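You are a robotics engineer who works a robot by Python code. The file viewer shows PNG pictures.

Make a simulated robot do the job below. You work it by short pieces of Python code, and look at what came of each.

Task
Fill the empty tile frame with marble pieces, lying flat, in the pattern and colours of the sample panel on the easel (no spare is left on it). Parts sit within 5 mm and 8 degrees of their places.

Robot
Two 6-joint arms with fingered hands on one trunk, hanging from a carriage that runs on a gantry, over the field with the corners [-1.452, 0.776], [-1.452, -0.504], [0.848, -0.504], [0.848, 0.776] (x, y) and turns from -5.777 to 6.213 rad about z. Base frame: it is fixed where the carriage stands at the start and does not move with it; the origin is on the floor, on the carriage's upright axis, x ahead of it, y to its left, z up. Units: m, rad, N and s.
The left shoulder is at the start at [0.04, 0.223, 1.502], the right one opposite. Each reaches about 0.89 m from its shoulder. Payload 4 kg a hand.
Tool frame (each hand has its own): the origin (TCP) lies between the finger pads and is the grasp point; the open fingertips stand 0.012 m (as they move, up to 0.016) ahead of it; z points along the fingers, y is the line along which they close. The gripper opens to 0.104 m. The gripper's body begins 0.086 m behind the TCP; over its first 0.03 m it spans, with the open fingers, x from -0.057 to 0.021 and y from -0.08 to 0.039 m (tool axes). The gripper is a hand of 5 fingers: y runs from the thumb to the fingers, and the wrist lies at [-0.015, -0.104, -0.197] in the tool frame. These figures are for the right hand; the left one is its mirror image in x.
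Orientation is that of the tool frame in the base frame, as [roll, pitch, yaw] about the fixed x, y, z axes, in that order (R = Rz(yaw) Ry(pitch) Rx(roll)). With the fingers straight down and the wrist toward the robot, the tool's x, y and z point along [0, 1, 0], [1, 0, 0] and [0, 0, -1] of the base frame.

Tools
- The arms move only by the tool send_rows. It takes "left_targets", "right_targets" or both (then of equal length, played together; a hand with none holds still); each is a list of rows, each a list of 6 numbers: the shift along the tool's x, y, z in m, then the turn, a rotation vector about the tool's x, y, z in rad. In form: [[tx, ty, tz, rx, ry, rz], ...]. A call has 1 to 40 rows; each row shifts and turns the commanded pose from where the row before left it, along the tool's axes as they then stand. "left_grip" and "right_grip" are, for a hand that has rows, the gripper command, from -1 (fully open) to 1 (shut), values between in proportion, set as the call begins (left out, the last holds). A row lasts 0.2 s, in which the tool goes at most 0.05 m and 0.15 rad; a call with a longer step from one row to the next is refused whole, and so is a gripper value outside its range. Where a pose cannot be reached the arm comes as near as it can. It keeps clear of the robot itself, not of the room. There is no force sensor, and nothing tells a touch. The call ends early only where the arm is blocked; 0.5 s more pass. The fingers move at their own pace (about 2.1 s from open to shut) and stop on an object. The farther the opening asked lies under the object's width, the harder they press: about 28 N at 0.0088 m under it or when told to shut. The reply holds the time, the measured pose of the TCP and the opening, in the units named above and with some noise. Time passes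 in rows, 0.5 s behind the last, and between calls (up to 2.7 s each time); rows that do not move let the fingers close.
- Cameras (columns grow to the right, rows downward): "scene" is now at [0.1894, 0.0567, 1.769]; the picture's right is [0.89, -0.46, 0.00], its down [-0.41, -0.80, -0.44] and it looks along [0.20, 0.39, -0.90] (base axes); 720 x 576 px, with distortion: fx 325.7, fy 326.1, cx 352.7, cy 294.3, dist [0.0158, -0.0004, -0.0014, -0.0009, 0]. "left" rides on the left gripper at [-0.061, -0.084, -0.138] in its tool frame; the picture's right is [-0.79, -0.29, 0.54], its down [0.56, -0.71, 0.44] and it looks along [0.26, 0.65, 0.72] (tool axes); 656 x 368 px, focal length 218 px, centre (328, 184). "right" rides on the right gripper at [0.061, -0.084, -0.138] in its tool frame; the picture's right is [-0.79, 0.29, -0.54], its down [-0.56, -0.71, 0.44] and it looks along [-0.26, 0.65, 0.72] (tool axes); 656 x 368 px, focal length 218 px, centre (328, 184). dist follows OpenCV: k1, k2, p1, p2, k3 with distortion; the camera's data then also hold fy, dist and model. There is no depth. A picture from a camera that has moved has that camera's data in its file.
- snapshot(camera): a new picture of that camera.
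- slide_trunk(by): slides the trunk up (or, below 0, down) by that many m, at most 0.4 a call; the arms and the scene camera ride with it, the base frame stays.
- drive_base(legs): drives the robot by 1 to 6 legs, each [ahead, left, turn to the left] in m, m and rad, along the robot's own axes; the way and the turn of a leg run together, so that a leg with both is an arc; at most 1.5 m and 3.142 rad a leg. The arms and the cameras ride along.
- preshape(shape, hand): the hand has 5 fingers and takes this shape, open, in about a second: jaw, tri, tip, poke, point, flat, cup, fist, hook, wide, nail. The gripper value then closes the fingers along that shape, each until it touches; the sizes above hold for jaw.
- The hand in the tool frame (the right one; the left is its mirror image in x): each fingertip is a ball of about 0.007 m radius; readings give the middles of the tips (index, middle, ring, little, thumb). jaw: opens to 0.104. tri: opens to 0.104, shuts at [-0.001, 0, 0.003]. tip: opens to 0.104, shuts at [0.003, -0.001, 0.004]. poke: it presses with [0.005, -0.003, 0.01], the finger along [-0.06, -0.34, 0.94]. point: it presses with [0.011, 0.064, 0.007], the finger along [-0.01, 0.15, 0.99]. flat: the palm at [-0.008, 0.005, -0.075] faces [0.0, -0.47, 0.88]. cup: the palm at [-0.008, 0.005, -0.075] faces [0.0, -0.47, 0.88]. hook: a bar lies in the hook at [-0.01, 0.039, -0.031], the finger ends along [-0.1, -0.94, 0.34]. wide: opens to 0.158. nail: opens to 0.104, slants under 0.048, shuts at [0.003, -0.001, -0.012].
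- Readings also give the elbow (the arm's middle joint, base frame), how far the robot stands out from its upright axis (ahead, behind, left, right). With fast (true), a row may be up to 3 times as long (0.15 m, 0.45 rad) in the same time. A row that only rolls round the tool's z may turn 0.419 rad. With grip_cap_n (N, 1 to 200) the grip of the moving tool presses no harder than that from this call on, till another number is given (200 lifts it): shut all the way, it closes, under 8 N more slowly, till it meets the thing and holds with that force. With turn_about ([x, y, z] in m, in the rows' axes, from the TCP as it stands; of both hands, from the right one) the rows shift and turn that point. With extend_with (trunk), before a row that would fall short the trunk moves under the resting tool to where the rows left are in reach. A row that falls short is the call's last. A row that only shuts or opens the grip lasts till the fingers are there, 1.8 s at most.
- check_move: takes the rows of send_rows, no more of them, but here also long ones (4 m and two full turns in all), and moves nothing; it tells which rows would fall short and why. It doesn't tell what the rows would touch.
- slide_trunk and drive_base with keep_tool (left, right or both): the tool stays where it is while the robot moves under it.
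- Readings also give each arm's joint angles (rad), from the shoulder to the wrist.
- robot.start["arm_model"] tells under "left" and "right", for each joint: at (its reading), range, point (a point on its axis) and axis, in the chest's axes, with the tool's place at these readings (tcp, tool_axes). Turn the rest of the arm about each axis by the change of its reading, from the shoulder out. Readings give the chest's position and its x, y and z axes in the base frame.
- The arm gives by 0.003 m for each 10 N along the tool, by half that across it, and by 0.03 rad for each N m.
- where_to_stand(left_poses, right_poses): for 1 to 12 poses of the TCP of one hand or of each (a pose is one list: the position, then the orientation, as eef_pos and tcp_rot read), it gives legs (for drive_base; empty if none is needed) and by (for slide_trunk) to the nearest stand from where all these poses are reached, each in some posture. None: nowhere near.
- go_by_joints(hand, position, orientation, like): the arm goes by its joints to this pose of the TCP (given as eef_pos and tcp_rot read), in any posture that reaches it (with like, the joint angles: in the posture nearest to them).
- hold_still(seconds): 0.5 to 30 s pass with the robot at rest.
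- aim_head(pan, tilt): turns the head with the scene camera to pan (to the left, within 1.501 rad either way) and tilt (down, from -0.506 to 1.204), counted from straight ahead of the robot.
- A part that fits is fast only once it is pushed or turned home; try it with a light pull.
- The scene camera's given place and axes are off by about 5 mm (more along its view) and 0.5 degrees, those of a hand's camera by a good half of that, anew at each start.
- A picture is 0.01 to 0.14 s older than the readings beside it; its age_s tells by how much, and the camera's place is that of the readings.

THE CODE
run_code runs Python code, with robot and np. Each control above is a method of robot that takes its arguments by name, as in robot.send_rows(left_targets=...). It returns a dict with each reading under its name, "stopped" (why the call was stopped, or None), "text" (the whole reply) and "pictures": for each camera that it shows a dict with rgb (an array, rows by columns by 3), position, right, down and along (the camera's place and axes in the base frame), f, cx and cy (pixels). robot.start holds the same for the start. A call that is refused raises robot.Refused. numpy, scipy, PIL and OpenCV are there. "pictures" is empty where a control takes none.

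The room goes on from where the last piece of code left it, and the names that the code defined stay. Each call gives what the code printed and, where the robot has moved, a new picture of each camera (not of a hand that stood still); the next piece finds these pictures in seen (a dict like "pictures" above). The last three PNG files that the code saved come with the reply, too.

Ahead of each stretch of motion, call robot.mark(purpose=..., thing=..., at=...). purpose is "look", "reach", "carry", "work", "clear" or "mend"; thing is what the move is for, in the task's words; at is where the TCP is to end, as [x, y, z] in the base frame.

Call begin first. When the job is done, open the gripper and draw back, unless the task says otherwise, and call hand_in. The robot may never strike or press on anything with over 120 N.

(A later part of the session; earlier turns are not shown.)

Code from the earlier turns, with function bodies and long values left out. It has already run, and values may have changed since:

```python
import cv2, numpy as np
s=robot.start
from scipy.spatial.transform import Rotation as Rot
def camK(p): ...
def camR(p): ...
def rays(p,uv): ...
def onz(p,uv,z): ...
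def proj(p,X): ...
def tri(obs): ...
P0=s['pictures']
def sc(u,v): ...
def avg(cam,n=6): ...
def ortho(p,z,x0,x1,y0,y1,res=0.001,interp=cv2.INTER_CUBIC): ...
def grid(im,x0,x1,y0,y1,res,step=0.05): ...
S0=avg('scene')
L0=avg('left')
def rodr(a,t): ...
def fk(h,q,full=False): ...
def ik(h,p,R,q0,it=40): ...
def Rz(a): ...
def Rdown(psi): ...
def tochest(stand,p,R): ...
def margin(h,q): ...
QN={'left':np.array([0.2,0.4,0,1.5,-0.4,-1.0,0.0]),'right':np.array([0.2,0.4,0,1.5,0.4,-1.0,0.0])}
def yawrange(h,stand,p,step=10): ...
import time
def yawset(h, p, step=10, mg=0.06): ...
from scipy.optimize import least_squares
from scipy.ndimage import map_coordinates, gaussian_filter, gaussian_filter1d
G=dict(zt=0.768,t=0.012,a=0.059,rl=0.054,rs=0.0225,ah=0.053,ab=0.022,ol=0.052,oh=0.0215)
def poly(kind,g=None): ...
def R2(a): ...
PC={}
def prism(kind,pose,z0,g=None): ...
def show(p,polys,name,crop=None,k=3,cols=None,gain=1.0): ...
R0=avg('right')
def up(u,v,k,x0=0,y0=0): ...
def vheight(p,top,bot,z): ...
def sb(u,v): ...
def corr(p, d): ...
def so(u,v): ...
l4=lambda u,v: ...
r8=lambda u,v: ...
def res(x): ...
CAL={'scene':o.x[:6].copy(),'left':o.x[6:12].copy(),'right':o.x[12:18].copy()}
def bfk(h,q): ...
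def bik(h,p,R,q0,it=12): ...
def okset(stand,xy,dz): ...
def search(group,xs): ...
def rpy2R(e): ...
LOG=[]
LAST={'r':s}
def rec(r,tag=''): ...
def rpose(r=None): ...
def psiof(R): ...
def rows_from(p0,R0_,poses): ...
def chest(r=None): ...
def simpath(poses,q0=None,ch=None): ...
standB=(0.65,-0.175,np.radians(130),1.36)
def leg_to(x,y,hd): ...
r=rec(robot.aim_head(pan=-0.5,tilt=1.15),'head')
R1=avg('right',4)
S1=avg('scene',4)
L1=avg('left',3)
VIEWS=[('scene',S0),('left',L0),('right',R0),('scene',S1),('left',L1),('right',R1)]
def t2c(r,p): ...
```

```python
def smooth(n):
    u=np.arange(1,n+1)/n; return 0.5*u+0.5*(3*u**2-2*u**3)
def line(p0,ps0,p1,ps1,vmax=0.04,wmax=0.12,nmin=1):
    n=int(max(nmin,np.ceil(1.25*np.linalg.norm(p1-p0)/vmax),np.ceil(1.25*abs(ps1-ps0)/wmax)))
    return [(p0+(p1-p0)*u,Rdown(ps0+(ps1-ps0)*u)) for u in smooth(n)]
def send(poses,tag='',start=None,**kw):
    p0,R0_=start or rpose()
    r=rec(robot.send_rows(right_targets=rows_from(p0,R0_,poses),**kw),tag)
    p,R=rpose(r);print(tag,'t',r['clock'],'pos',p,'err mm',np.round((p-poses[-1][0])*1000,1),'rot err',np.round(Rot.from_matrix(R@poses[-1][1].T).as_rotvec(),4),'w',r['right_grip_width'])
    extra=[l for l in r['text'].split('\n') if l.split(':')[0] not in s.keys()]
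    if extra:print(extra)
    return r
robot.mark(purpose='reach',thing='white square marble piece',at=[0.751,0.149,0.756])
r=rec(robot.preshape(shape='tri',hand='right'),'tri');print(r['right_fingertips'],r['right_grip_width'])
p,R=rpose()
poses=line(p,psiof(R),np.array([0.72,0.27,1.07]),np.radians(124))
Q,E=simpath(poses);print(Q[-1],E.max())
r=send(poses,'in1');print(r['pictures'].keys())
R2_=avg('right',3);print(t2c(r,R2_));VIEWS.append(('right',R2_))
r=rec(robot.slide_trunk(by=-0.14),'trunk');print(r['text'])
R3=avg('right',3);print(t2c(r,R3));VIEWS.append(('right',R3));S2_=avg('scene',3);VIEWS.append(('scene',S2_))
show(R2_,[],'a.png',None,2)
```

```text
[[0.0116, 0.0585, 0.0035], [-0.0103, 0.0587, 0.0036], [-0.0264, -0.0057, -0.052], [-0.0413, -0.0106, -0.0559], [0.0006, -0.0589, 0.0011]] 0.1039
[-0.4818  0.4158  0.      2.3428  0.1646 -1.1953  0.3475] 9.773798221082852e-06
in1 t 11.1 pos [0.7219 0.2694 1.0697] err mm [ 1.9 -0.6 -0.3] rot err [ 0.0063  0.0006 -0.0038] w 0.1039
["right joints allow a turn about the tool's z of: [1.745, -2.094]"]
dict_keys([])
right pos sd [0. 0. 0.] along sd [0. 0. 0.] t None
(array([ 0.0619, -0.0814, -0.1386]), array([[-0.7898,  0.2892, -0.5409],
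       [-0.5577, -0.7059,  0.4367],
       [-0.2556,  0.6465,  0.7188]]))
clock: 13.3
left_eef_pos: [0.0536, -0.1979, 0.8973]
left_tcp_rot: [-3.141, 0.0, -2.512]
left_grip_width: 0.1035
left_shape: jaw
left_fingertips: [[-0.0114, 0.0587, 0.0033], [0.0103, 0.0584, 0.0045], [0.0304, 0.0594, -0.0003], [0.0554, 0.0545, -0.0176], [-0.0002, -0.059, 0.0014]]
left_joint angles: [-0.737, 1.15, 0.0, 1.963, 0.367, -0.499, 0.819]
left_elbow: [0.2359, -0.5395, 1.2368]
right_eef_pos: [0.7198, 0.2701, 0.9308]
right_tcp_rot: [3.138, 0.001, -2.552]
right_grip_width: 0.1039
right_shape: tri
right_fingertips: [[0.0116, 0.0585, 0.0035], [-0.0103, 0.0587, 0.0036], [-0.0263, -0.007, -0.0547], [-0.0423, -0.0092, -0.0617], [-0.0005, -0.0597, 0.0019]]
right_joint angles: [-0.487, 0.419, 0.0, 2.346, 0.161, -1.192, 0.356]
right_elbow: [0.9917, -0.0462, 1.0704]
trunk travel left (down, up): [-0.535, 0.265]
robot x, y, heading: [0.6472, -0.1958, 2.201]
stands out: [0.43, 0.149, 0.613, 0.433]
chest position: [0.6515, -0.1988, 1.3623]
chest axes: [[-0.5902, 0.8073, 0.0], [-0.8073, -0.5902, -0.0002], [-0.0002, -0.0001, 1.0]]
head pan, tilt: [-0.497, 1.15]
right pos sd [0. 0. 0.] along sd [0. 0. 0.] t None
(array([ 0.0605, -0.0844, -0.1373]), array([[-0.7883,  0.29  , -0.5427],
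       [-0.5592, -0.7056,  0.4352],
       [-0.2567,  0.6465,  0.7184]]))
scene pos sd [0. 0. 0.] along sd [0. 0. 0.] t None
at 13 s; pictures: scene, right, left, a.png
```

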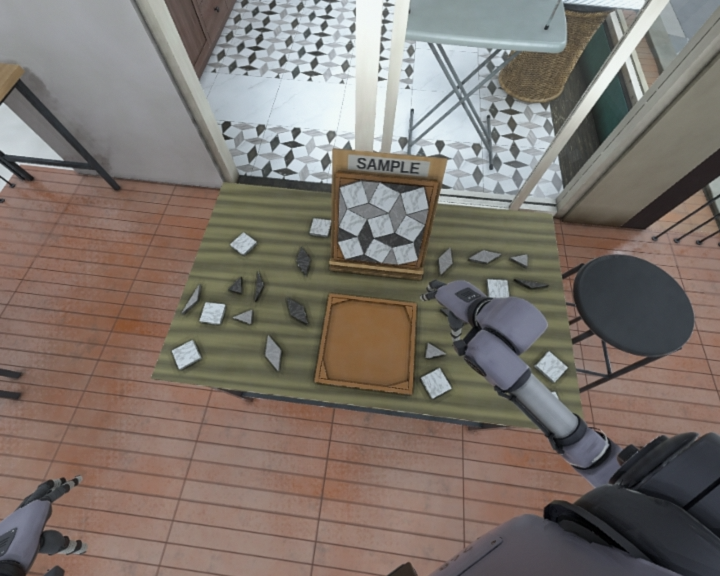

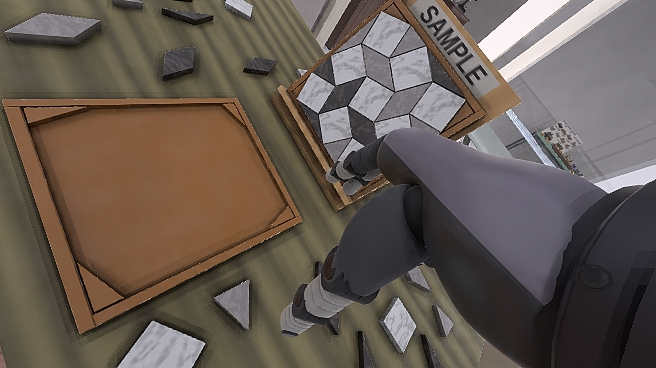

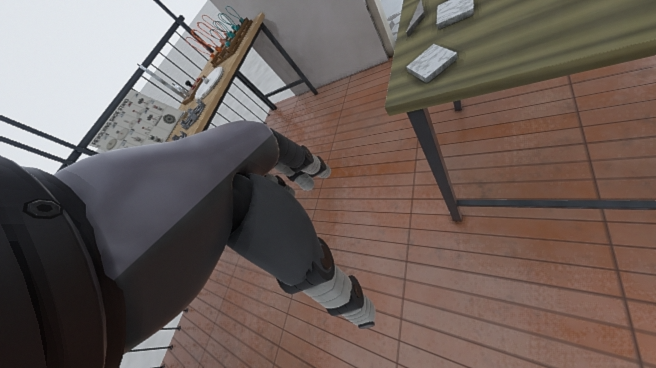

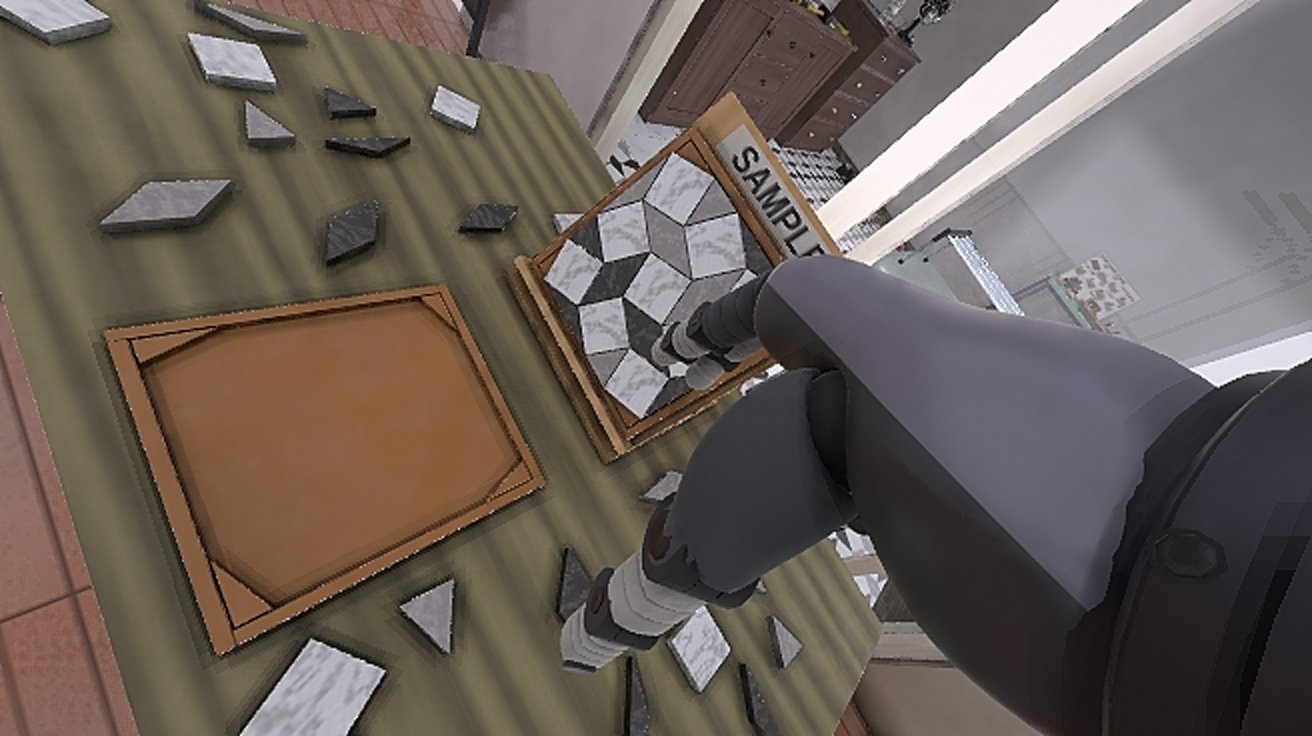

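```python
for p in (R2_,R3): print(p['position'],p['right'],p['along'])
print(S1['position'],S2_['position'],S1['along'],S2_['along'])
L2=avg('left',3);print(L1['position'],L2['position'],L1['along'],L2['along']);VIEWS.append(('left',L2))
G.update(fx=0.563,fy=0.240,fa=0.0,Fo=0.1285,Fi=0.116,Fz=0.7565,Ff=0.750,cl=0.055,cs=0.0228,a=0.06,rl=0.055,rs=0.023,ah=0.055,ab=0.0225,ol=0.053,oh=0.022)
def f2w(P,z,g=None):
    g=g or G; P=np.array(P,float).reshape(-1,2); return np.c_[P@R2(g['fa']).T+[g['fx'],g['fy']],np.full(len(P),z)]
SQ=np.array([[1,1],[-1,1],[-1,-1],[1,-1.]])
def framepolys(g=None):
    g=g or G; out=[f2w(SQ*g['Fo'],g['Fz'],g),f2w(SQ*g['Fi'],g['Fz'],g),f2w(SQ*g['Fo'],g['zt'],g)]
    for k in range(4):
        F=g['Fi'];out.append(f2w(np.array([[-F+g['cl'],F],[-F,F],[-F,F-g['cs']]])@R2(k*np.pi/2).T,g['Fz'],g))
    return out
ONF=set()   # pieces lying in the frame
def z0of(n,g=None):
    g=g or G; return g['Ff'] if n in ONF else g['zt']
def allpolys(skip=()):
    return [prism(n[0],PC[n],z0of(n))[0] for n in PC if n not in skip]+framepolys()
show(corr(R3,CAL['right']),allpolys(),'a.png',(0,0,480,368),4,gain=1.2)
```

```text
[0.7158 0.1665 1.2077] [0.4959 0.6761 0.5449] [-0.1475  0.684  -0.7144]
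[0.7166 0.1658 1.0677] [0.4946 0.6774 0.5445] [-0.1469  0.6826 -0.7158]
[ 0.5482 -0.0089  1.7666] [ 0.5483 -0.0088  1.6268] [-0.0546  0.4045 -0.9129] [-0.0544  0.4046 -0.9129]
left pos sd [0. 0. 0.] along sd [0. 0. 0.] t None
[ 0.1522 -0.2292  1.1711] [ 0.1526 -0.2296  1.0332] [-0.587   0.3714 -0.7194] [-0.5887  0.3701 -0.7186]
at 13 s; pictures: a.png
```

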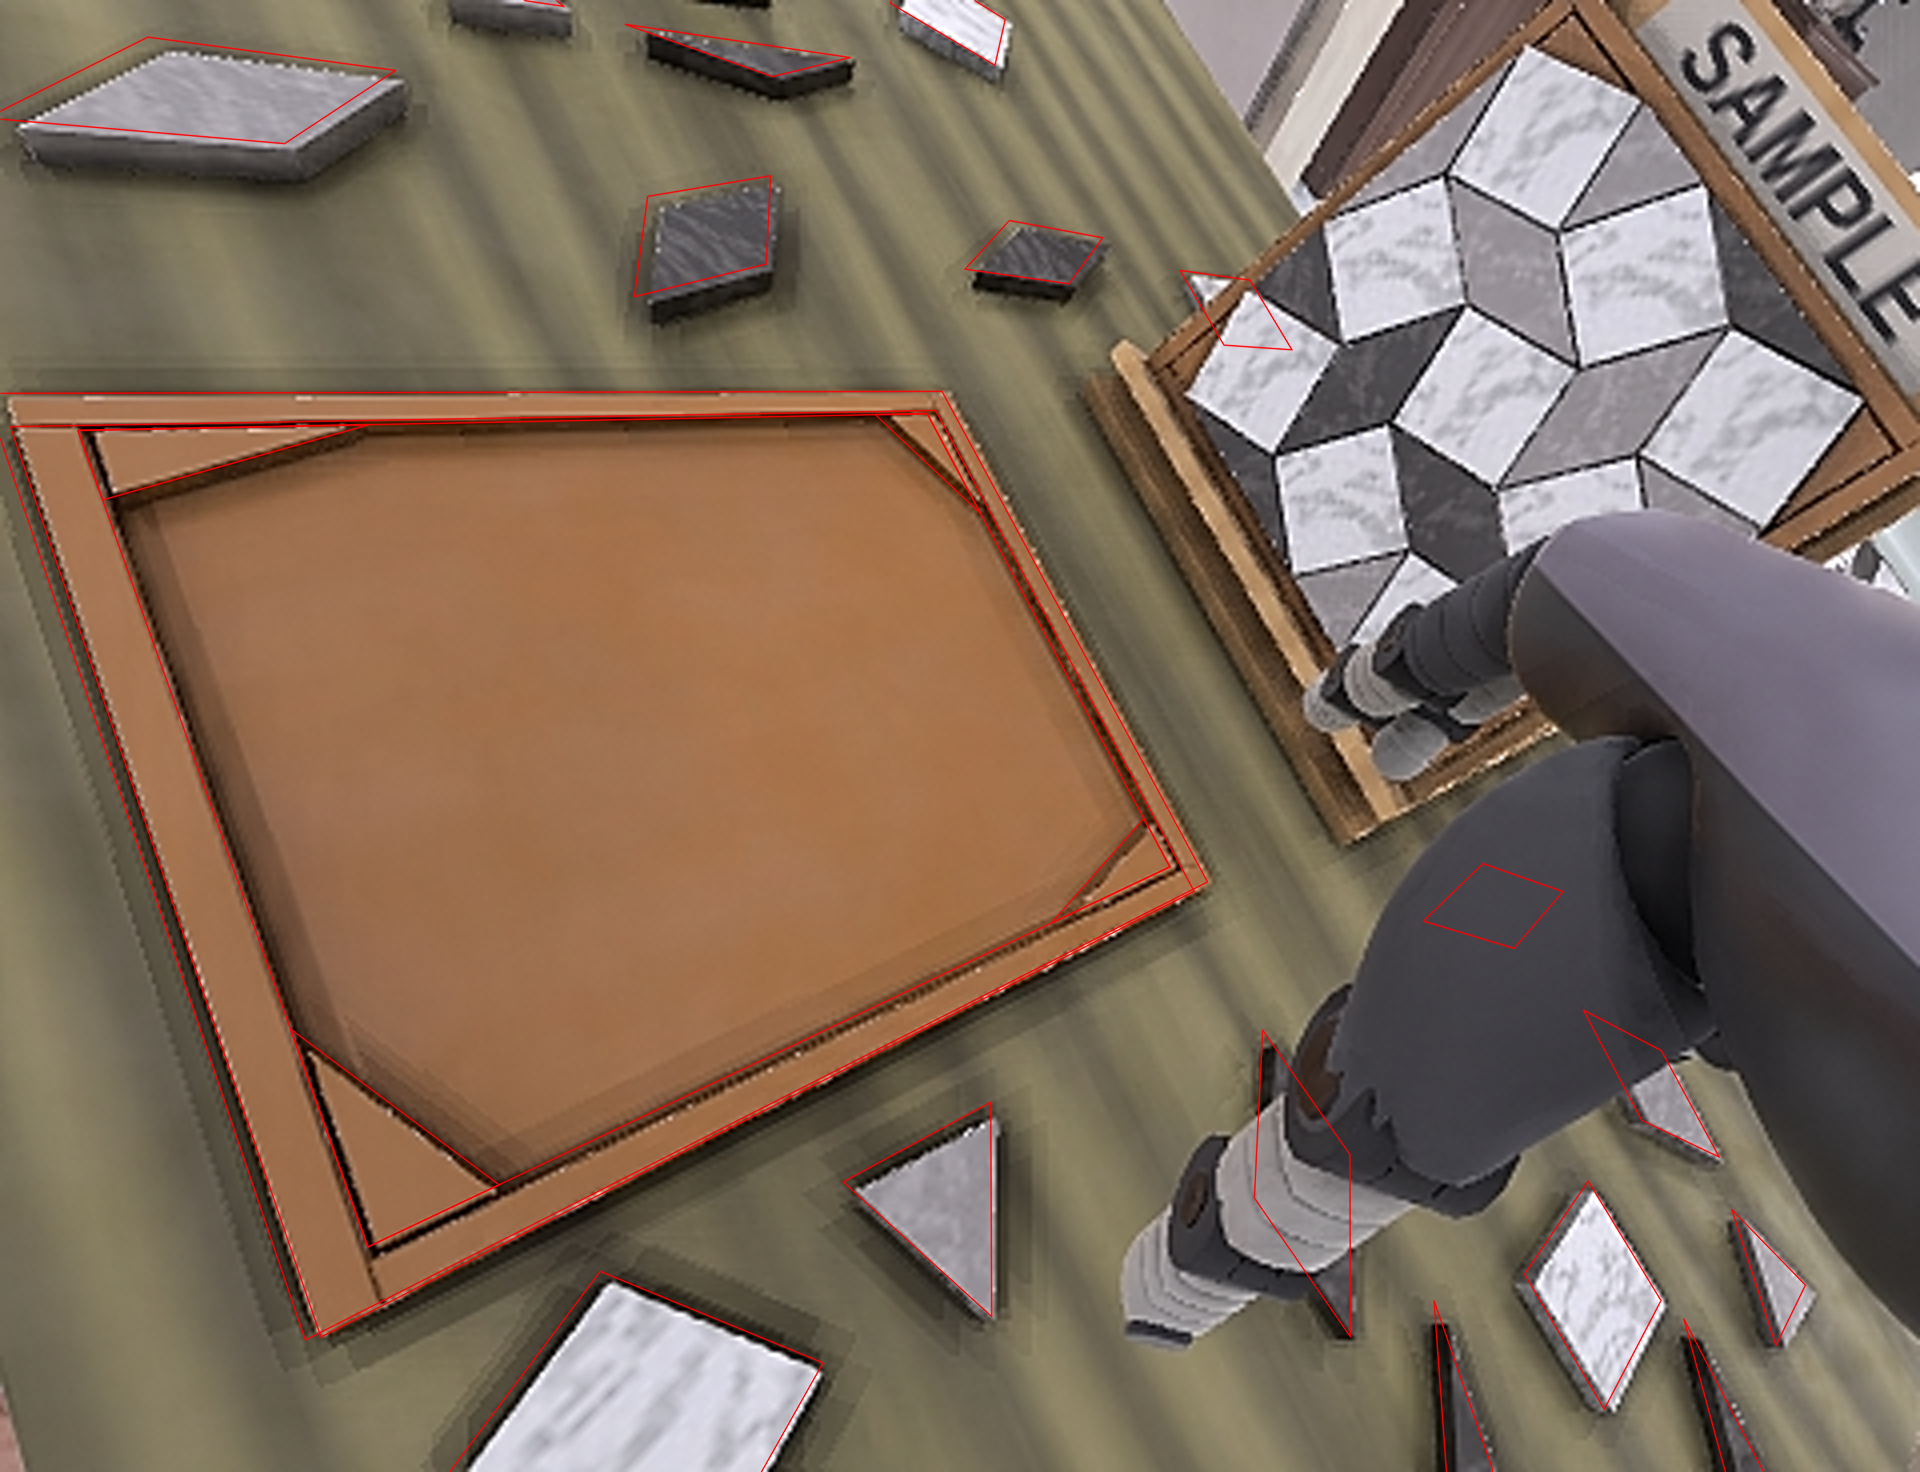

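```python
TC_p=np.array([0.0613,-0.0840,-0.1378]); 
_U,_,_V=np.linalg.svd(np.mean([t2c(s,R0)[1],t2c(LOG[1][1],R1)[1],t2c(LOG[3][1],R2_)[1],t2c(LOG[4][1],R3)[1]],0)); TC_R=_U@_V
def toolpose(p):
    R=camR(p).T@TC_R; return np.array(p['position'])-R@TC_p,R
PALM=np.array([(376,150),(380,132),(400,124),(430,126),(480,148),(550,160),(610,186),(656,176),(656,368),(530,368),(480,340),(440,300),(424,266),(400,280),(378,292),(372,304),(345,304),(325,275),(328,248),(342,228),(356,203),(376,190)],float)
def handmask(cam,tips=None):
    m=np.zeros((368,656),np.uint8)
    cv2.fillPoly(m,[PALM.astype(np.int32)],1)
    cv2.fillPoly(m,[np.array([(322,178),(330,160),(378,135),(390,190),(345,200)],np.int32)],1)
    cv2.fillPoly(m,[np.array([(276,336),(278,310),(300,280),(330,248),(375,295),(300,341)],np.int32)],1)
    if cam=='left': m=m[:,::-1]
    return cv2.dilate(m,np.ones((5,5),np.uint8))>0
EASEL=np.array([[x,y,z] for x in (0.415,0.705) for y,z in ((0.452,0.744),(0.452,0.785),(0.6,1.05),(0.635,1.05),(0.68,0.744))])
def hullmask(p,P,shape):
    c=(P-np.array(p['position']))@camR(p)[2]; m=np.zeros(shape,np.uint8)
    if (c>0.02).all(): cv2.fillConvexPoly(m,cv2.convexHull(np.round(np.clip(proj(p,P),-5e3,5e3)).astype(np.int32)),1)
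    return m>0
def armmask(p,r,shape):
    m=np.zeros(shape,np.uint8);c,Cx=chest(r)
    for h in ('left','right'):
        pp,RR,ax,pts=fk(h,np.array(r[h+'_joint angles']),True);P=np.vstack([pts[1:],pp-RR[:,2]*0.06,pp+RR[:,1]*0.05,pp-RR[:,1]*0.05])@Cx.T+c
        for a,b in zip(P[:-1],P[1:]):
            for u in np.linspace(0,1,12):
                X=a+(b-a)*u;z=(X-p['position'])@camR(p)[2]
                if z>0.08:
                    uv=proj(p,X)[0]
                    if np.abs(uv).max()<3000: cv2.circle(m,tuple(np.round(uv).astype(int).tolist()),int(0.075*p['f']/z),1,-1)
    return m>0
def prep(cam,p,r=None,mask=None):
    im=np.asarray(p['rgb'],np.float32)
    v=dict(cam=cam,p=p,lum=im.mean(2),yel=(im[...,0]+im[...,1])/2-im[...,2],red=im[...,0]-im[...,1])
    pc=corr(p,CAL[cam])
    v['mask']=mask if mask is not None else (armmask(pc,r,im.shape[:2]) if cam=='scene' else handmask(cam))
    v['emask']=hullmask(pc,EASEL,im.shape[:2]);return v
def measure(v,pc,A,B,cen,ch,pol,rng,thr,lo=0.12,hi=0.88,usee=False):
    # edge A-B of a face with centre cen; pol=+1: the channel rises outward
    if (((np.array([A,B])-pc['position'])@camR(pc)[2])<0.03).any(): return None
    a,b,c=proj(pc,[A,B,cen]);L=np.linalg.norm(b-a)
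    if L<7 or L>3000:return None
    n=int(np.clip(L*(hi-lo)/1.0,6,120));uv=proj(pc,A+np.linspace(lo,hi,n)[:,None]*(B-A))
    t=(b-a)/L;nr=np.array([t[1],-t[0]])
    if (a-c)@nr<0:nr=-nr
    H,W=v['lum'].shape;ok=(uv[:,0]>4)&(uv[:,0]<W-5)&(uv[:,1]>4)&(uv[:,1]<H-5)
    if ok.sum()<6:return None
    uv=uv[ok];ii=np.round(uv).astype(int);mk=v['mask']|v['emask'] if usee else v['mask'];uv=uv[~mk[ii[:,1],ii[:,0]]]
    if len(uv)<6:return None
    d=np.arange(-rng-2,rng+2.01,0.25);S=uv[:,None]+d[None,:,None]*nr
    I=map_coordinates(v[ch],[S[...,1],S[...,0]],order=1,mode='nearest')
    g=pol*gaussian_filter1d(I,2.4,axis=1,order=1)*4
    g=np.minimum(g,np.percentile(g.max(1),70)*1.5+1e-3)
    s_=(uv-uv.mean(0))@t;half=max(np.abs(s_).max(),1)
    # best line through the gradient map
    offs=np.arange(-rng,rng+.01,0.25);best=(-1e9,0,0);rows=np.arange(len(uv))
    for sl in np.arange(-min(rng,2.5),min(rng,2.5)+.01,0.25):
        idx=np.clip(np.round((offs[:,None]+sl*s_[None]/half-d[0])/0.25).astype(int),0,len(d)-1)
        sc_=g[rows[None],idx].mean(1)*(1-0.15*(offs/rng)**2-0.1*(sl/rng)**2);k=sc_.argmax()
        if sc_[k]>best[0]:best=(sc_[k],offs[k],sl)
    if best[0]<thr:return None
    pred=best[1]+best[2]*s_/half
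    gg=pol*gaussian_filter1d(gaussian_filter1d(I,1.2,axis=0,mode='nearest'),2.4,axis=1,order=1)*4
    gw=np.where(np.abs(d[None]-pred[:,None])<=1.0,gg,-1e9);k=np.clip(gw.argmax(1),1,len(d)-2)
    y0,y1,y2=gg[rows,k-1],gg[rows,k],gg[rows,k+1];den=y0-2*y1+y2
    good=(y1>=y0)&(y1>=y2)&(den<0)&(y1>0.4*best[0])
    if good.sum()<max(5,0.5*len(uv)):return None
    e=(d[k]+0.125*(y0-y2)/np.where(den<0,den,-1))[good];sg=s_[good];uvg=uv[good];w=np.ones(len(e))
    for _ in range(4):
        cf=np.polyfit(sg,e,1,w=w);rr=e-np.polyval(cf,sg);w=1/np.sqrt(1+(rr/0.3)**2)
    i0,i1=int(len(sg)*0.2),int(len(sg)*0.8)
    pts=np.array([uvg[i]+np.polyval(cf,sg[i])*nr for i in (i0,i1)])
    und=cv2.undistortPoints(pts.reshape(-1,1,2),camK(pc),np.array(pc.get('dist',np.zeros(5)),float)).reshape(-1,2)
    return dict(pts=pts,n=np.c_[und,np.ones(2)],sig=np.hypot(0.12,0.6/np.sqrt(len(e))),st=best[0],nr=nr)
def facing(A,B,cen,o):
    t=B-A;n=np.array([t[1],-t[0],0]);n/=np.linalg.norm(n)
    if (A-cen)@n<0:n=-n
    return (o-(A+B)/2)@n/np.linalg.norm(o-A)
def piece_meas(v,pc,n,top,bot,rng,bottoms=True):
    out=[];o=np.array(pc['position']);cen=top.mean(0);N=len(top);dark=n[1]=='D';ue=n in('S2',)
    for i in range(N):
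        j=(i+1)%N;f=facing(top[i],top[j],cen,o);hpx=np.linalg.norm(np.diff(proj(pc,[top[i],bot[i]]),axis=0))
        m=None
        if not dark: m=measure(v,pc,top[i],top[j],cen,'lum',-1,rng,8,usee=ue)
        elif f>0.15 and v['cam']!='scene': m=measure(v,pc,top[i],top[j],cen,'lum',-1,rng,4,usee=ue)
        elif f<0.02: m=measure(v,pc,top[i],top[j],cen,'yel',1,rng,2,usee=ue); 
        if m:
            if dark: m['sig']*=2
            out.append((n,'t',i,m))
        if bottoms and f>0.2 and v['cam']!='scene':
            m=measure(v,pc,bot[i],bot[j],bot.mean(0)+[0,0,G['t']],'yel',1,rng,2,usee=ue)
            if m: m['sig']*=3;out.append((n,'b',i,m))
    return out
def frame_meas(v,pc,rng):
    out=[];FP=framepolys();o=np.array(pc['position']);cen=FP[0].mean(0)
    for i in range(4):
        j=(i+1)%4
        for lo,hi in ((0.05,0.5),(0.5,0.95)):
            m=measure(v,pc,FP[0][i],FP[0][j],cen,'lum',-1,rng,5,lo,hi)
            if m: out.append(('F','o',i,m))
        if v['cam']!='scene':
            for lo,hi in ((0.26,0.5),(0.5,0.74)):
                m=measure(v,pc,FP[1][i],FP[1][j],cen,'lum',1,min(rng,2),5,lo,hi)
                if m: out.append(('F','i',i,m))
            T=FP[3+i];m=measure(v,pc,T[2],T[0],T.mean(0),'lum',-1,min(rng,2),5,0.15,0.85)
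            if m: out.append(('F','c',i,m))
    return out
def edge3(key,g,pcs,cache):
    n,w,i=key
    if n=='F':
        if 'F' not in cache: cache['F']=framepolys(g)
        FP=cache['F']
        if w=='c': return FP[3+i][2],FP[3+i][0]
        P=FP[0 if w=='o' else 1]
    else:
        if n not in cache: cache[n]=prism(n[0],pcs[n],z0of(n,g),g)
        P=cache[n][0 if w=='t' else 1]
    return P[i],P[(i+1)%len(P)]
def resid(o,Rc,f,A,B,N):
    l=np.cross((A-o)@Rc.T,(B-o)@Rc.T);l/=np.hypot(l[:,0],l[:,1])[:,None]
    return np.einsum('nkj,nj->nk',N,l)*f
BIAS={'scene':0.,'left':0.,'right':0.}
def bundle(views,meas,gfree,pfree,camfree,prior=None,verbose=True):
    keys=sorted({m[:3] for ms in meas for m in ms});ki={k:i for i,k in enumerate(keys)}
    pre=[(np.array([ki[m[:3]] for m in ms]),np.array([m[3]['n'] for m in ms]),np.array([m[3]['sig'] for m in ms])) if ms else None for ms in meas]
    x0=np.r_[[G[k] for k in gfree],np.concatenate([PC[n] for n in pfree]) if pfree else [],np.concatenate([CAL[c] for c in camfree]) if camfree else []]
    ng,np_=len(gfree),3*len(pfree)
    sig=np.r_[[0.02 if k=='fa' else 0.005 for k in gfree],[0.01,0.01,0.1]*len(pfree),np.concatenate([[.005,.005,.01,.009,.009,.009] if c=='scene' else [.003]*3+[.005]*3 for c in camfree]) if camfree else []]
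    xp=x0.copy();xp[ng+np_:]=0
    def unpack(x):
        g=dict(G);g.update(zip(gfree,x[:ng]));pcs=dict(PC);pcs.update({n:x[ng+3*i:ng+3*i+3] for i,n in enumerate(pfree)})
        cal=dict(CAL);cal.update({c:x[ng+np_+6*i:ng+np_+6*i+6] for i,c in enumerate(camfree)});return g,pcs,cal
    def fun(x,parts=False):
        g,pcs,cal=unpack(x);cache={};E=np.array([edge3(k,g,pcs,cache) for k in keys]);r=[]
        for v,pr in zip(views,pre):
            if pr is None: r.append(np.zeros(0));continue
            pc=corr(v['p'],cal[v['cam']]);Rc=np.array([pc['right'],pc['down'],pc['along']])
            e=resid(pc['position'],Rc,pc['f'],E[pr[0],0],E[pr[0],1],pr[1]);r.append(e if parts else (e/pr[2][:,None]).ravel())
        return r if parts else np.r_[np.concatenate(r),(x-xp)/sig]
    o=least_squares(fun,x0,loss='cauchy',f_scale=2.0,x_scale=sig,max_nfev=25)
    g,pcs,cal=unpack(o.x);G.update(g);PC.update({n:np.array(pcs[n]) for n in pfree});CAL.update({c:np.array(cal[c]) for c in camfree})
    sd=np.sqrt(np.diag(np.linalg.pinv(o.jac.T@o.jac)))
    if verbose:
        print({k:(round(float(G[k])*1000,2),round(float(sd[i])*1000,2)) for i,k in enumerate(gfree)})
        for i,c in enumerate(camfree):print(c,CAL[c]*1000,'sd',np.round(sd[ng+np_+6*i:ng+np_+6*i+6]*1000,2))
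        print('med px',[(len(e),round(float(np.median(np.abs(e))),2)) for e in fun(o.x,True) if len(e)])
    return fun(o.x,True),sd
def viewmeas(v,rng,names=None,frame=True):
    pc=corr(v['p'],CAL[v['cam']]);out=[]
    for n in (names if names is not None else PC):
        top,bot=prism(n[0],PC[n],z0of(n));out+=piece_meas(v,pc,n,top,bot,rng)
    return out+(frame_meas(v,pc,rng) if frame else [])
rd=[s,s,s,LOG[1][1],LOG[1][1],LOG[1][1],LOG[3][1],LOG[4][1],LOG[4][1],LOG[4][1]]
VS=[prep(c,p,r_) for (c,p),r_ in zip(VIEWS,rd)]
t=time.time()
GF=['zt','t','a','rl','rs','ah','ab','ol','oh','fx','fy','fa','Fo','Fi','Fz','cl','cs']
for rng_ in (4,2):
    MS=[viewmeas(v,rng_ if v['cam']!='scene' else min(rng_,3)) for v in VS];print(time.time()-t)
    E_,sd=bundle(VS,MS,GF,list(PC),['scene','left','right']);print(time.time()-t)
show(corr(R3,CAL['right']),allpolys(),'a.png',(0,0,480,368),4,gain=1.2)
```

```text
2.285801410675049
{'zt': (739.25, 2.64), 't': (12.16, 0.17), 'a': (58.79, 0.1), 'rl': (53.4, 0.27), 'rs': (21.96, 0.11), 'ah': (53.31, 0.43), 'ab': (21.52, 0.15), 'ol': (53.94, 0.91), 'oh': (21.39, 0.34), 'fx': (562.82, 0.14), 'fy': (242.39, 0.13), 'fa': (1.51, 0.79), 'Fo': (128.09, 0.06), 'Fi': (117.63, 0.07), 'Fz': (753.41, 2.64), 'cl': (56.87, 0.75), 'cs': (22.47, 0.25)}
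scene [ 4.0601  1.0797  1.2278 -3.3754  4.1136  7.8225] sd [0.57 1.27 2.4  0.7  0.54 0.45]
left [ 3.4317  4.6886  5.8098 -0.2588 -2.3896  0.7807] sd [1.44 1.15 1.96 0.49 0.63 0.58]
right [  0.9013  -3.0059   6.0535  -3.4668 -12.2033  -5.4343] sd [1.49 1.24 1.84 0.43 0.51 0.4 ]
med px [(76, 0.11), (92, 0.15), (12, 1.22), (56, 0.11), (40, 0.29), (32, 0.26), (87, 0.27), (68, 0.22), (54, 0.1), (13, 0.32)]
10.410822629928589
12.529741764068604
{'zt': (737.89, 2.44), 't': (12.26, 0.16), 'a': (58.68, 0.1), 'rl': (53.02, 0.26), 'rs': (21.91, 0.11), 'ah': (53.3, 0.46), 'ab': (21.38, 0.16), 'ol': (54.09, 0.91), 'oh': (21.28, 0.33), 'fx': (562.76, 0.13), 'fy': (242.33, 0.13), 'fa': (1.44, 0.71), 'Fo': (127.88, 0.06), 'Fi': (117.42, 0.06), 'Fz': (752.44, 2.43), 'cl': (56.43, 0.61), 'cs': (22.61, 0.25)}
scene [ 4.1129  1.3191  3.1544 -3.7013  4.1292  8.0672] sd [0.57 1.19 2.2  0.71 0.54 0.42]
left [ 4.2267  4.8314  7.0364 -0.6946 -2.0584  0.6848] sd [1.35 1.08 1.8  0.5  0.64 0.6 ]
right [  0.1708  -2.6835   7.403   -3.5657 -12.9794  -5.7246] sd [1.36 1.13 1.7  0.41 0.48 0.37]
med px [(76, 0.11), (89, 0.15), (11, 1.05), (56, 0.1), (39, 0.3), (38, 0.24), (90, 0.28), (71, 0.18), (55, 0.11), (12, 0.34)]
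16.54235529899597
at 13 s; pictures: a.png
```

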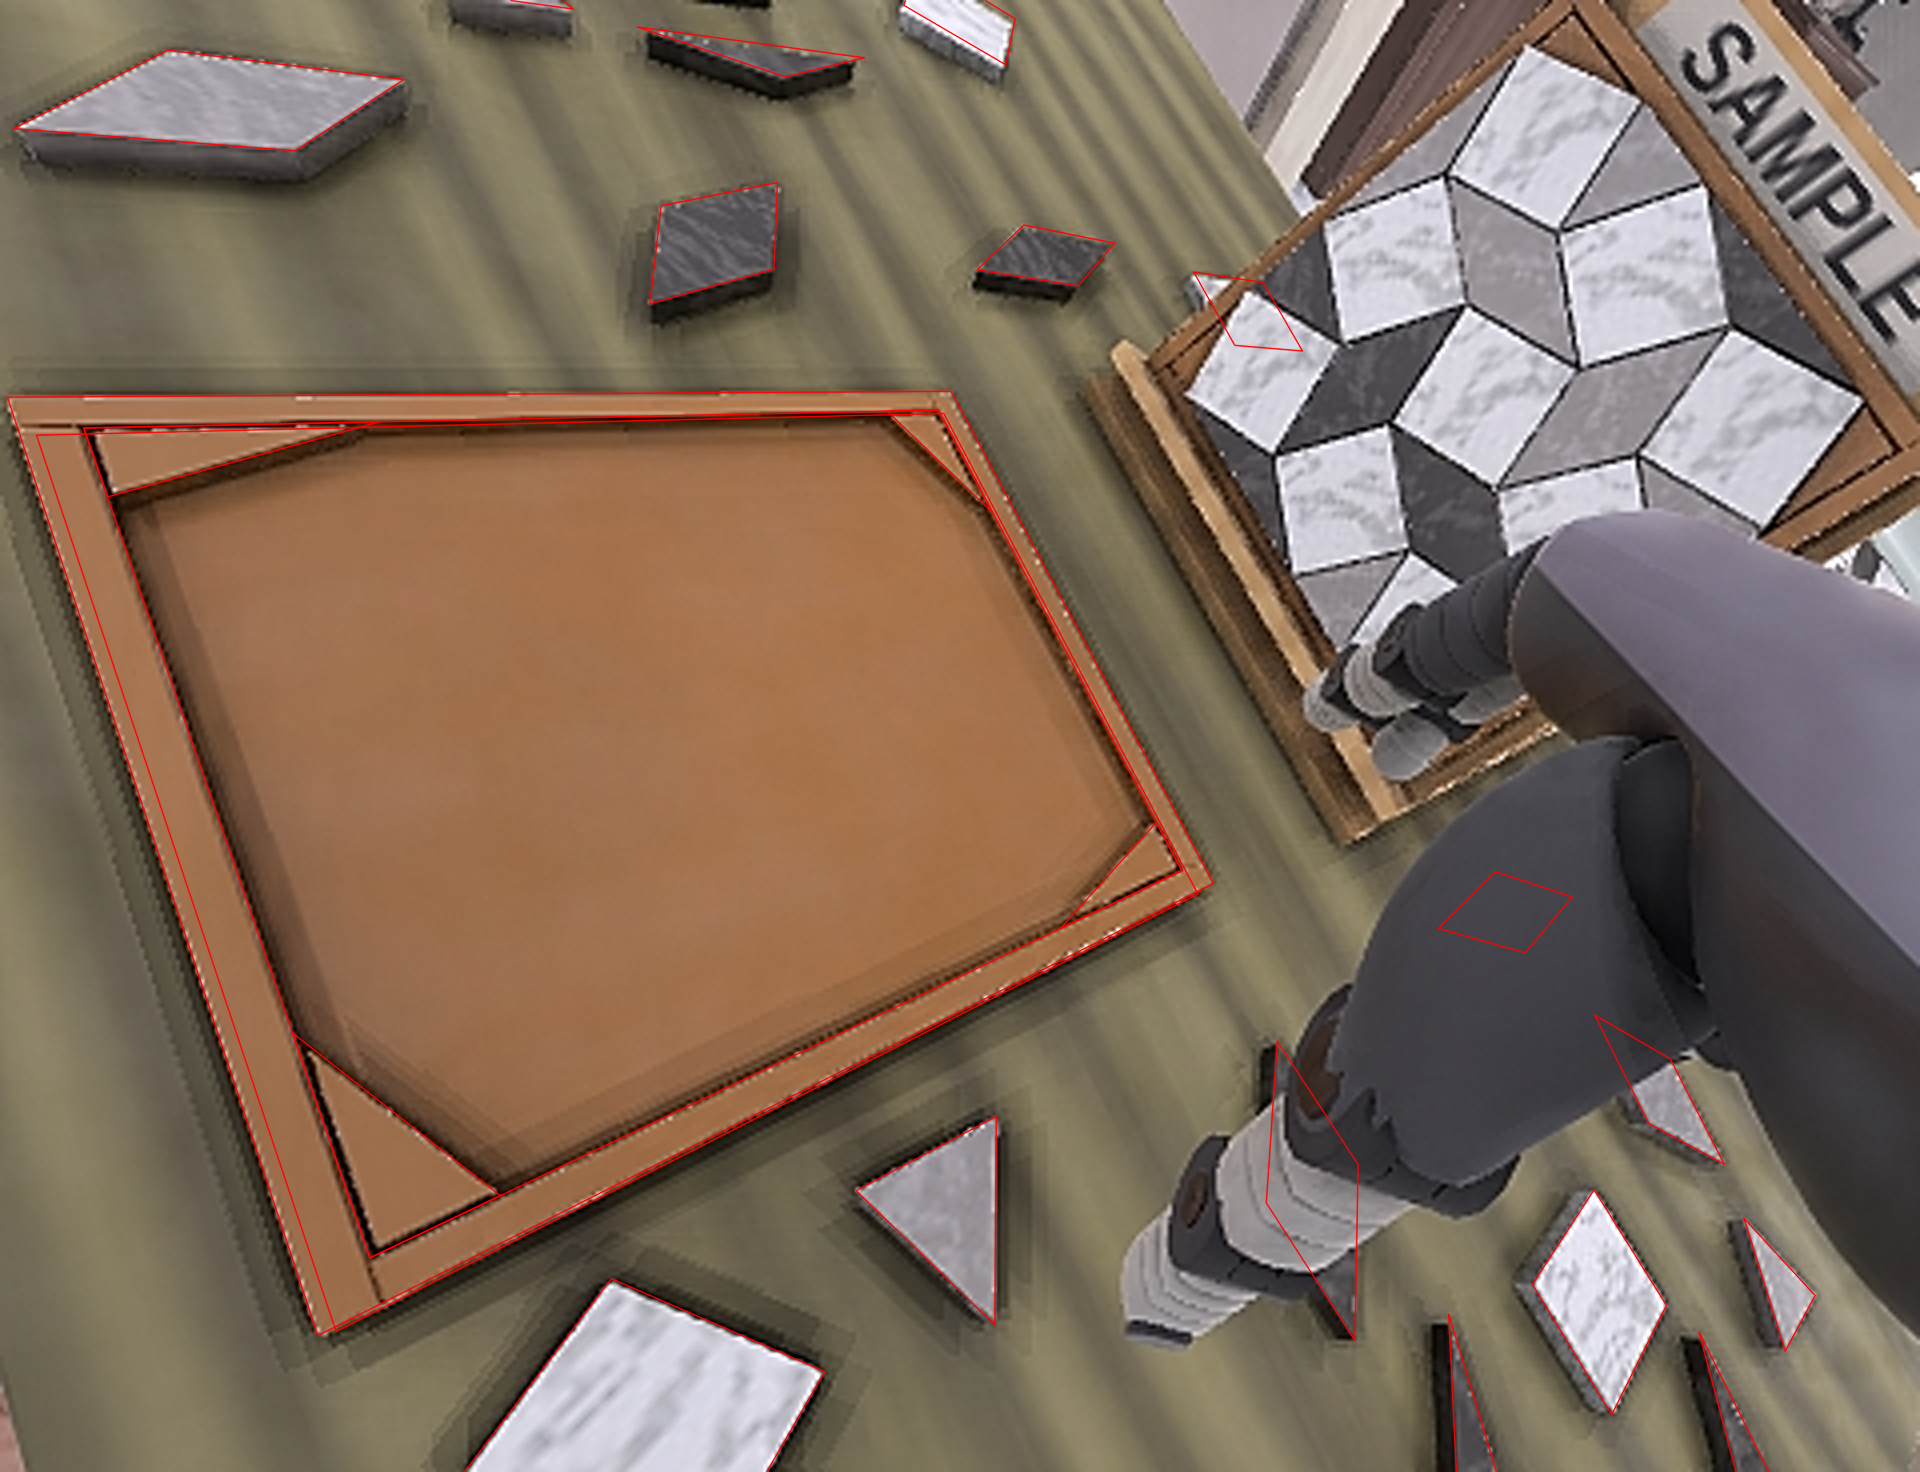

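```python
for c in CAL: CAL[c]=np.r_[CAL[c][:6],0,0,0,0]   # + relative focal error, cx, cy shift (px), k1
def corr(p,d):
    R=camR(p); q=dict(p); q['position']=np.array(p['position'])+d[:3]@R
    q['right'],q['down'],q['along']=Rot.from_rotvec(d[3:6]).as_matrix().T@R
    if len(d)>6:
        q['f']=p['f']*(1+d[6]);q['fy']=p.get('fy',p['f'])*(1+d[6]);q['cx']=p['cx']+d[7];q['cy']=p['cy']+d[8]
        q['dist']=np.array(p.get('dist',np.zeros(5)),float)+[d[9],0,0,0,0]
    return q
def und(pc,pts):
    u=cv2.undistortPoints(pts.reshape(-1,1,2),camK(pc),np.array(pc['dist'],float)).reshape(pts.shape)
    return np.concatenate([u,np.ones(pts.shape[:-1]+(1,))],-1)
ISIG=[0.01,2,2,0.01]
def bundle(views,meas,gfree,pfree,camfree,verbose=True,vsig=None,loss='cauchy',gprior={}):
    keys=sorted({m[:3] for ms in meas for m in ms});ki={k:i for i,k in enumerate(keys)}
    pre=[(np.array([ki[m[:3]] for m in ms]),np.array([m[3]['pts'] for m in ms]),np.array([m[3]['sig'] for m in ms])) if ms else None for ms in meas]
    cat=lambda l: np.concatenate(l) if len(l) else np.zeros(0)
    nv=6*len(views) if vsig else 0
    x0=np.r_[[G[k] for k in gfree],cat([PC[n] for n in pfree]),cat([CAL[c] for c in camfree]),np.zeros(nv)]
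    ng,np_,nc=len(gfree),3*len(pfree),10*len(camfree)
    sig=np.r_[[gprior[k][1] if k in gprior else (0.02 if k=='fa' else 0.005) for k in gfree],[0.01,0.01,0.1]*len(pfree),cat([([.005,.005,.01,.009,.009,.009] if c=='scene' else [.003]*3+[.005]*3)+ISIG for c in camfree]),([vsig[0]]*3+[vsig[1]]*3)*len(views) if vsig else []]
    xp=x0.copy();xp[ng+np_:]=0
    for i,k in enumerate(gfree):
        if k in gprior: xp[i]=gprior[k][0]
    def unpack(x):
        g=dict(G);g.update(zip(gfree,x[:ng]));pcs=dict(PC);pcs.update({n:x[ng+3*i:ng+3*i+3] for i,n in enumerate(pfree)})
        cal=dict(CAL);cal.update({c:x[ng+np_+10*i:ng+np_+10*i+10] for i,c in enumerate(camfree)});return g,pcs,cal
    def fun(x,parts=False):
        g,pcs,cal=unpack(x);cache={};E=np.array([edge3(k,g,pcs,cache) for k in keys]);r=[]
        for iv,(v,pr) in enumerate(zip(views,pre)):
            if pr is None: r.append(np.zeros(0));continue
            d=cal[v['cam']]
            if vsig: d=d+np.r_[x[ng+np_+nc+6*iv:ng+np_+nc+6*iv+6],0,0,0,0]
            pc=corr(v['p'],d);Rc=np.array([pc['right'],pc['down'],pc['along']])
            e=resid(pc['position'],Rc,pc['f'],E[pr[0],0],E[pr[0],1],und(pc,pr[1]));r.append(e if parts else (e/pr[2][:,None]).ravel())
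        return r if parts else np.concatenate(r)
    x=x0.copy()
    for it in range(7):
        r0=fun(x)
        if it in (0,2,5): J=np.array([(fun(x+np.eye(len(x))[i]*sig[i]*1e-3)-r0)/1e-3 for i in range(len(x))]).T
        w=1/(1+(r0/(4.0 if it<2 else 2.0))**2);H=J.T@(J*w[:,None])+np.eye(len(x))
        x=x-np.linalg.solve(H,J.T@(w*r0)+(x-xp)/sig)*sig
    g,pcs,cal=unpack(x);G.update(g);PC.update({n:np.array(pcs[n]) for n in pfree});CAL.update({c:np.array(cal[c]) for c in camfree})
    sd=np.sqrt(np.diag(np.linalg.inv(H)))*sig
    if verbose:
        print({k:(round(float(G[k])*1000,2),round(float(sd[i])*1000,2)) for i,k in enumerate(gfree)})
        for i,c in enumerate(camfree):
            sc_=np.array([1e3]*7+[1,1,1e3]);print(c,np.round(CAL[c]*sc_,2),'sd',np.round(sd[ng+np_+10*i:ng+np_+10*i+10]*sc_,2))
        print('med px',[(v['cam'][0],len(e),round(float(np.median(np.abs(e))),2)) for v,e in zip(views,fun(x,True)) if len(e)])
        if vsig: print(np.round(x[-nv:].reshape(-1,6)*1000,1))
    return fun(x,True),sd
for rng_ in (3,2):
    MS=[viewmeas(v,rng_) for v in VS]
    E_,sd=bundle(VS,MS,GF,list(PC),['scene','left','right'])
```

```text
{'zt': (739.83, 1.71), 't': (12.29, 0.14), 'a': (58.54, 0.07), 'rl': (53.06, 0.22), 'rs': (21.89, 0.09), 'ah': (53.16, 0.36), 'ab': (21.38, 0.14), 'ol': (53.92, 0.74), 'oh': (21.15, 0.29), 'fx': (562.88, 0.11), 'fy': (242.26, 0.12), 'fa': (0.97, 0.53), 'Fo': (127.74, 0.04), 'Fi': (117.39, 0.04), 'Fz': (754.19, 1.7), 'cl': (55.78, 0.37), 'cs': (22.96, 0.16)}
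scene [ 0.91  1.95 -1.   -0.66  1.08  8.5   2.67 -2.19 -0.61  1.3 ] sd [0.67 0.94 2.67 1.41 0.81 0.34 2.09 0.36 0.48 2.11]
left [ 4.29  3.91  2.12  5.78 -4.56  1.72 10.68 -0.26 -1.18  0.21] sd [1.   0.86 1.47 1.29 1.71 0.54 2.19 0.41 0.24 0.99]
right [ -1.29  -4.33   8.16  -1.2  -13.93  -4.98  -6.4   -1.6   -1.48   0.79] sd [0.97 0.78 1.2  0.43 0.8  0.3  0.64 0.21 0.14 0.55]
med px [('s', 76, 0.11), ('l', 90, 0.15), ('r', 11, 0.94), ('s', 56, 0.15), ('l', 40, 0.27), ('r', 37, 0.21), ('r', 89, 0.21), ('r', 71, 0.17), ('s', 55, 0.13), ('l', 12, 0.2)]
{'zt': (740.34, 1.71), 't': (12.28, 0.14), 'a': (58.54, 0.07), 'rl': (53.03, 0.22), 'rs': (21.87, 0.09), 'ah': (53.15, 0.37), 'ab': (21.39, 0.14), 'ol': (54.0, 0.73), 'oh': (21.22, 0.29), 'fx': (562.86, 0.11), 'fy': (242.24, 0.12), 'fa': (0.99, 0.53), 'Fo': (127.75, 0.04), 'Fi': (117.4, 0.04), 'Fz': (754.68, 1.7), 'cl': (55.72, 0.37), 'cs': (22.97, 0.16)}
scene [ 0.97  1.8  -1.4  -0.47  1.1   8.48  2.51 -2.16 -0.66  1.73] sd [0.67 0.94 2.67 1.41 0.81 0.34 2.09 0.35 0.48 2.12]
left [ 4.04  3.64  1.75  5.49 -4.48  1.78 10.38 -0.23 -1.14  0.32] sd [1.   0.86 1.47 1.3  1.71 0.55 2.21 0.41 0.24 0.99]
right [ -1.1   -4.55   7.82  -1.09 -13.83  -5.    -6.54  -1.61  -1.51   0.75] sd [0.97 0.78 1.2  0.43 0.8  0.29 0.64 0.21 0.14 0.55]
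med px [('s', 77, 0.11), ('l', 88, 0.14), ('r', 11, 0.96), ('s', 56, 0.15), ('l', 39, 0.29), ('r', 37, 0.22), ('r', 90, 0.19), ('r', 71, 0.16), ('s', 55, 0.13), ('l', 12, 0.2)]
at 13 s; pictures: none, as the robot has not moved
```

```python
ISIG=[0.002,0.7,0.7,0.001]
for rng_ in (3,2):
    MS=[viewmeas(v,rng_) for v in VS]
    E_,sd=bundle(VS,MS,GF,list(PC),['scene','left','right'],vsig=(0.0015,0.003))
for m,e in zip(MS[2],E_[2]):print(m[:3],e)
show(corr(R0,CAL['right']),allpolys(),'a.png',(0,0,200,110),8)
```

```text
{'zt': (743.38, 2.06), 't': (12.25, 0.14), 'a': (58.68, 0.17), 'rl': (53.28, 0.25), 'rs': (21.86, 0.1), 'ah': (53.11, 0.37), 'ab': (21.54, 0.15), 'ol': (53.1, 0.7), 'oh': (21.28, 0.28), 'fx': (562.82, 0.88), 'fy': (242.41, 0.89), 'fa': (-0.9, 2.21), 'Fo': (128.22, 0.34), 'Fi': (117.81, 0.31), 'Fz': (757.23, 2.03), 'cl': (55.29, 0.36), 'cs': (22.87, 0.15)}
scene [ 2.93 -2.91 -3.09 -4.94  4.82 10.23 -0.1  -0.15 -0.06 -0.12] sd [1.55 1.74 3.12 2.36 2.16 2.58 1.87 0.43 0.5  0.93]
left [-0.44  1.89  1.93  1.45 -1.52  3.   -0.39 -0.04 -0.49  0.63] sd [1.63 1.45 1.78 2.3  2.58 2.28 1.71 0.41 0.32 0.71]
right [-0.77 -1.85  1.5   3.38 -3.85 -1.88  0.57 -0.65 -0.6  -0.44] sd [1.54 1.34 1.73 2.11 2.2  2.05 1.59 0.33 0.28 0.47]
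med px [('s', 77, 0.08), ('l', 87, 0.12), ('r', 11, 0.06), ('s', 56, 0.08), ('l', 39, 0.1), ('r', 37, 0.13), ('r', 90, 0.09), ('r', 71, 0.09), ('s', 55, 0.07), ('l', 12, 0.07)]
[[ 0.4  0.4  0.5  0.9 -0.2  0.5]
 [ 0.3  0.9  0.7  1.   0.3  0.6]
 [ 0.4 -0.3  0.7  0.9  1.5  0.1]
 [-0.1 -0.6 -0.2 -0.8  0.3  0.3]
 [-0.3 -0.3 -0.2  0.  -2.2 -0.8]
 [-0.4 -0.1 -0.5  0.5 -0.5  0.5]
 [-0.5  0.8 -0.4  0.6 -1.5 -2.2]
 [ 0.3 -0.9  0.6 -0.8 -0.9  1. ]
 [-0.  -0.  -0.4 -0.6  0.4  0.3]
 [-0.2 -0.2 -0.  -0.5  1.3  1.3]]
{'zt': (744.03, 2.06), 't': (12.24, 0.14), 'a': (58.69, 0.17), 'rl': (53.35, 0.25), 'rs': (21.87, 0.1), 'ah': (53.16, 0.37), 'ab': (21.52, 0.15), 'ol': (53.01, 0.71), 'oh': (21.23, 0.28), 'fx': (562.93, 0.88), 'fy': (242.42, 0.89), 'fa': (-1.23, 2.21), 'Fo': (128.25, 0.34), 'Fi': (117.83, 0.31), 'Fz': (757.9, 2.03), 'cl': (55.29, 0.35), 'cs': (22.87, 0.15)}
scene [ 2.97 -3.17 -3.89 -4.87  4.97 10.49 -0.13 -0.13 -0.05 -0.1 ] sd [1.54 1.74 3.12 2.36 2.16 2.58 1.87 0.43 0.5  0.93]
left [-1.    1.48  1.62  1.5  -1.42  3.4  -0.48 -0.08 -0.47  0.48] sd [1.63 1.45 1.78 2.3  2.58 2.27 1.71 0.41 0.32 0.71]
right [-0.32 -2.05  0.97  3.19 -3.73 -1.65  0.44 -0.65 -0.6  -0.42] sd [1.54 1.34 1.73 2.1  2.2  2.05 1.59 0.33 0.28 0.47]
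med px [('s', 76, 0.08), ('l', 90, 0.12), ('r', 12, 0.06), ('s', 56, 0.08), ('l', 39, 0.1), ('r', 37, 0.12), ('r', 90, 0.08), ('r', 71, 0.1), ('s', 55, 0.07), ('l', 12, 0.08)]
[[ 0.5  0.3  0.5  1.  -0.2  0.5]
 [ 0.3  1.   0.6  1.   0.3  0.6]
 [ 0.4 -0.3  0.7  0.8  1.5  0.2]
 [-0.1 -0.6 -0.2 -0.8  0.3  0.3]
 [-0.3 -0.5 -0.2  0.  -2.1 -0.6]
 [-0.3 -0.1 -0.5  0.5 -0.6  0.4]
 [-0.5  0.7 -0.4  0.6 -1.4 -2.2]
 [ 0.3 -0.9  0.5 -0.7 -0.8  1. ]
 [-0.1 -0.  -0.4 -0.7  0.5  0.3]
 [-0.2 -0.2 -0.  -0.5  1.3  1.2]]
('S6', 't', 0) [-0.0506 -0.0424]
('S6', 'b', 0) [0.1882 0.1041]
('S7', 'b', 0) [ 0.0546 -0.165 ]
('S8', 't', 0) [-0.1749 -0.0464]
('S8', 'b', 0) [-0.0639 -0.0596]
('S8', 't', 1) [0.0183 0.0469]
('S8', 't', 2) [-0.2133 -0.1225]
('S8', 't', 3) [ 0.0539 -0.02  ]
('S8', 'b', 3) [-0.0211  0.105 ]
('S9', 't', 0) [ 0.0703 -0.1166]
('S9', 'b', 0) [-0.0674 -0.0278]
('S9', 't', 1) [-0.0258 -0.0327]
at 13 s; pictures: a.png
```

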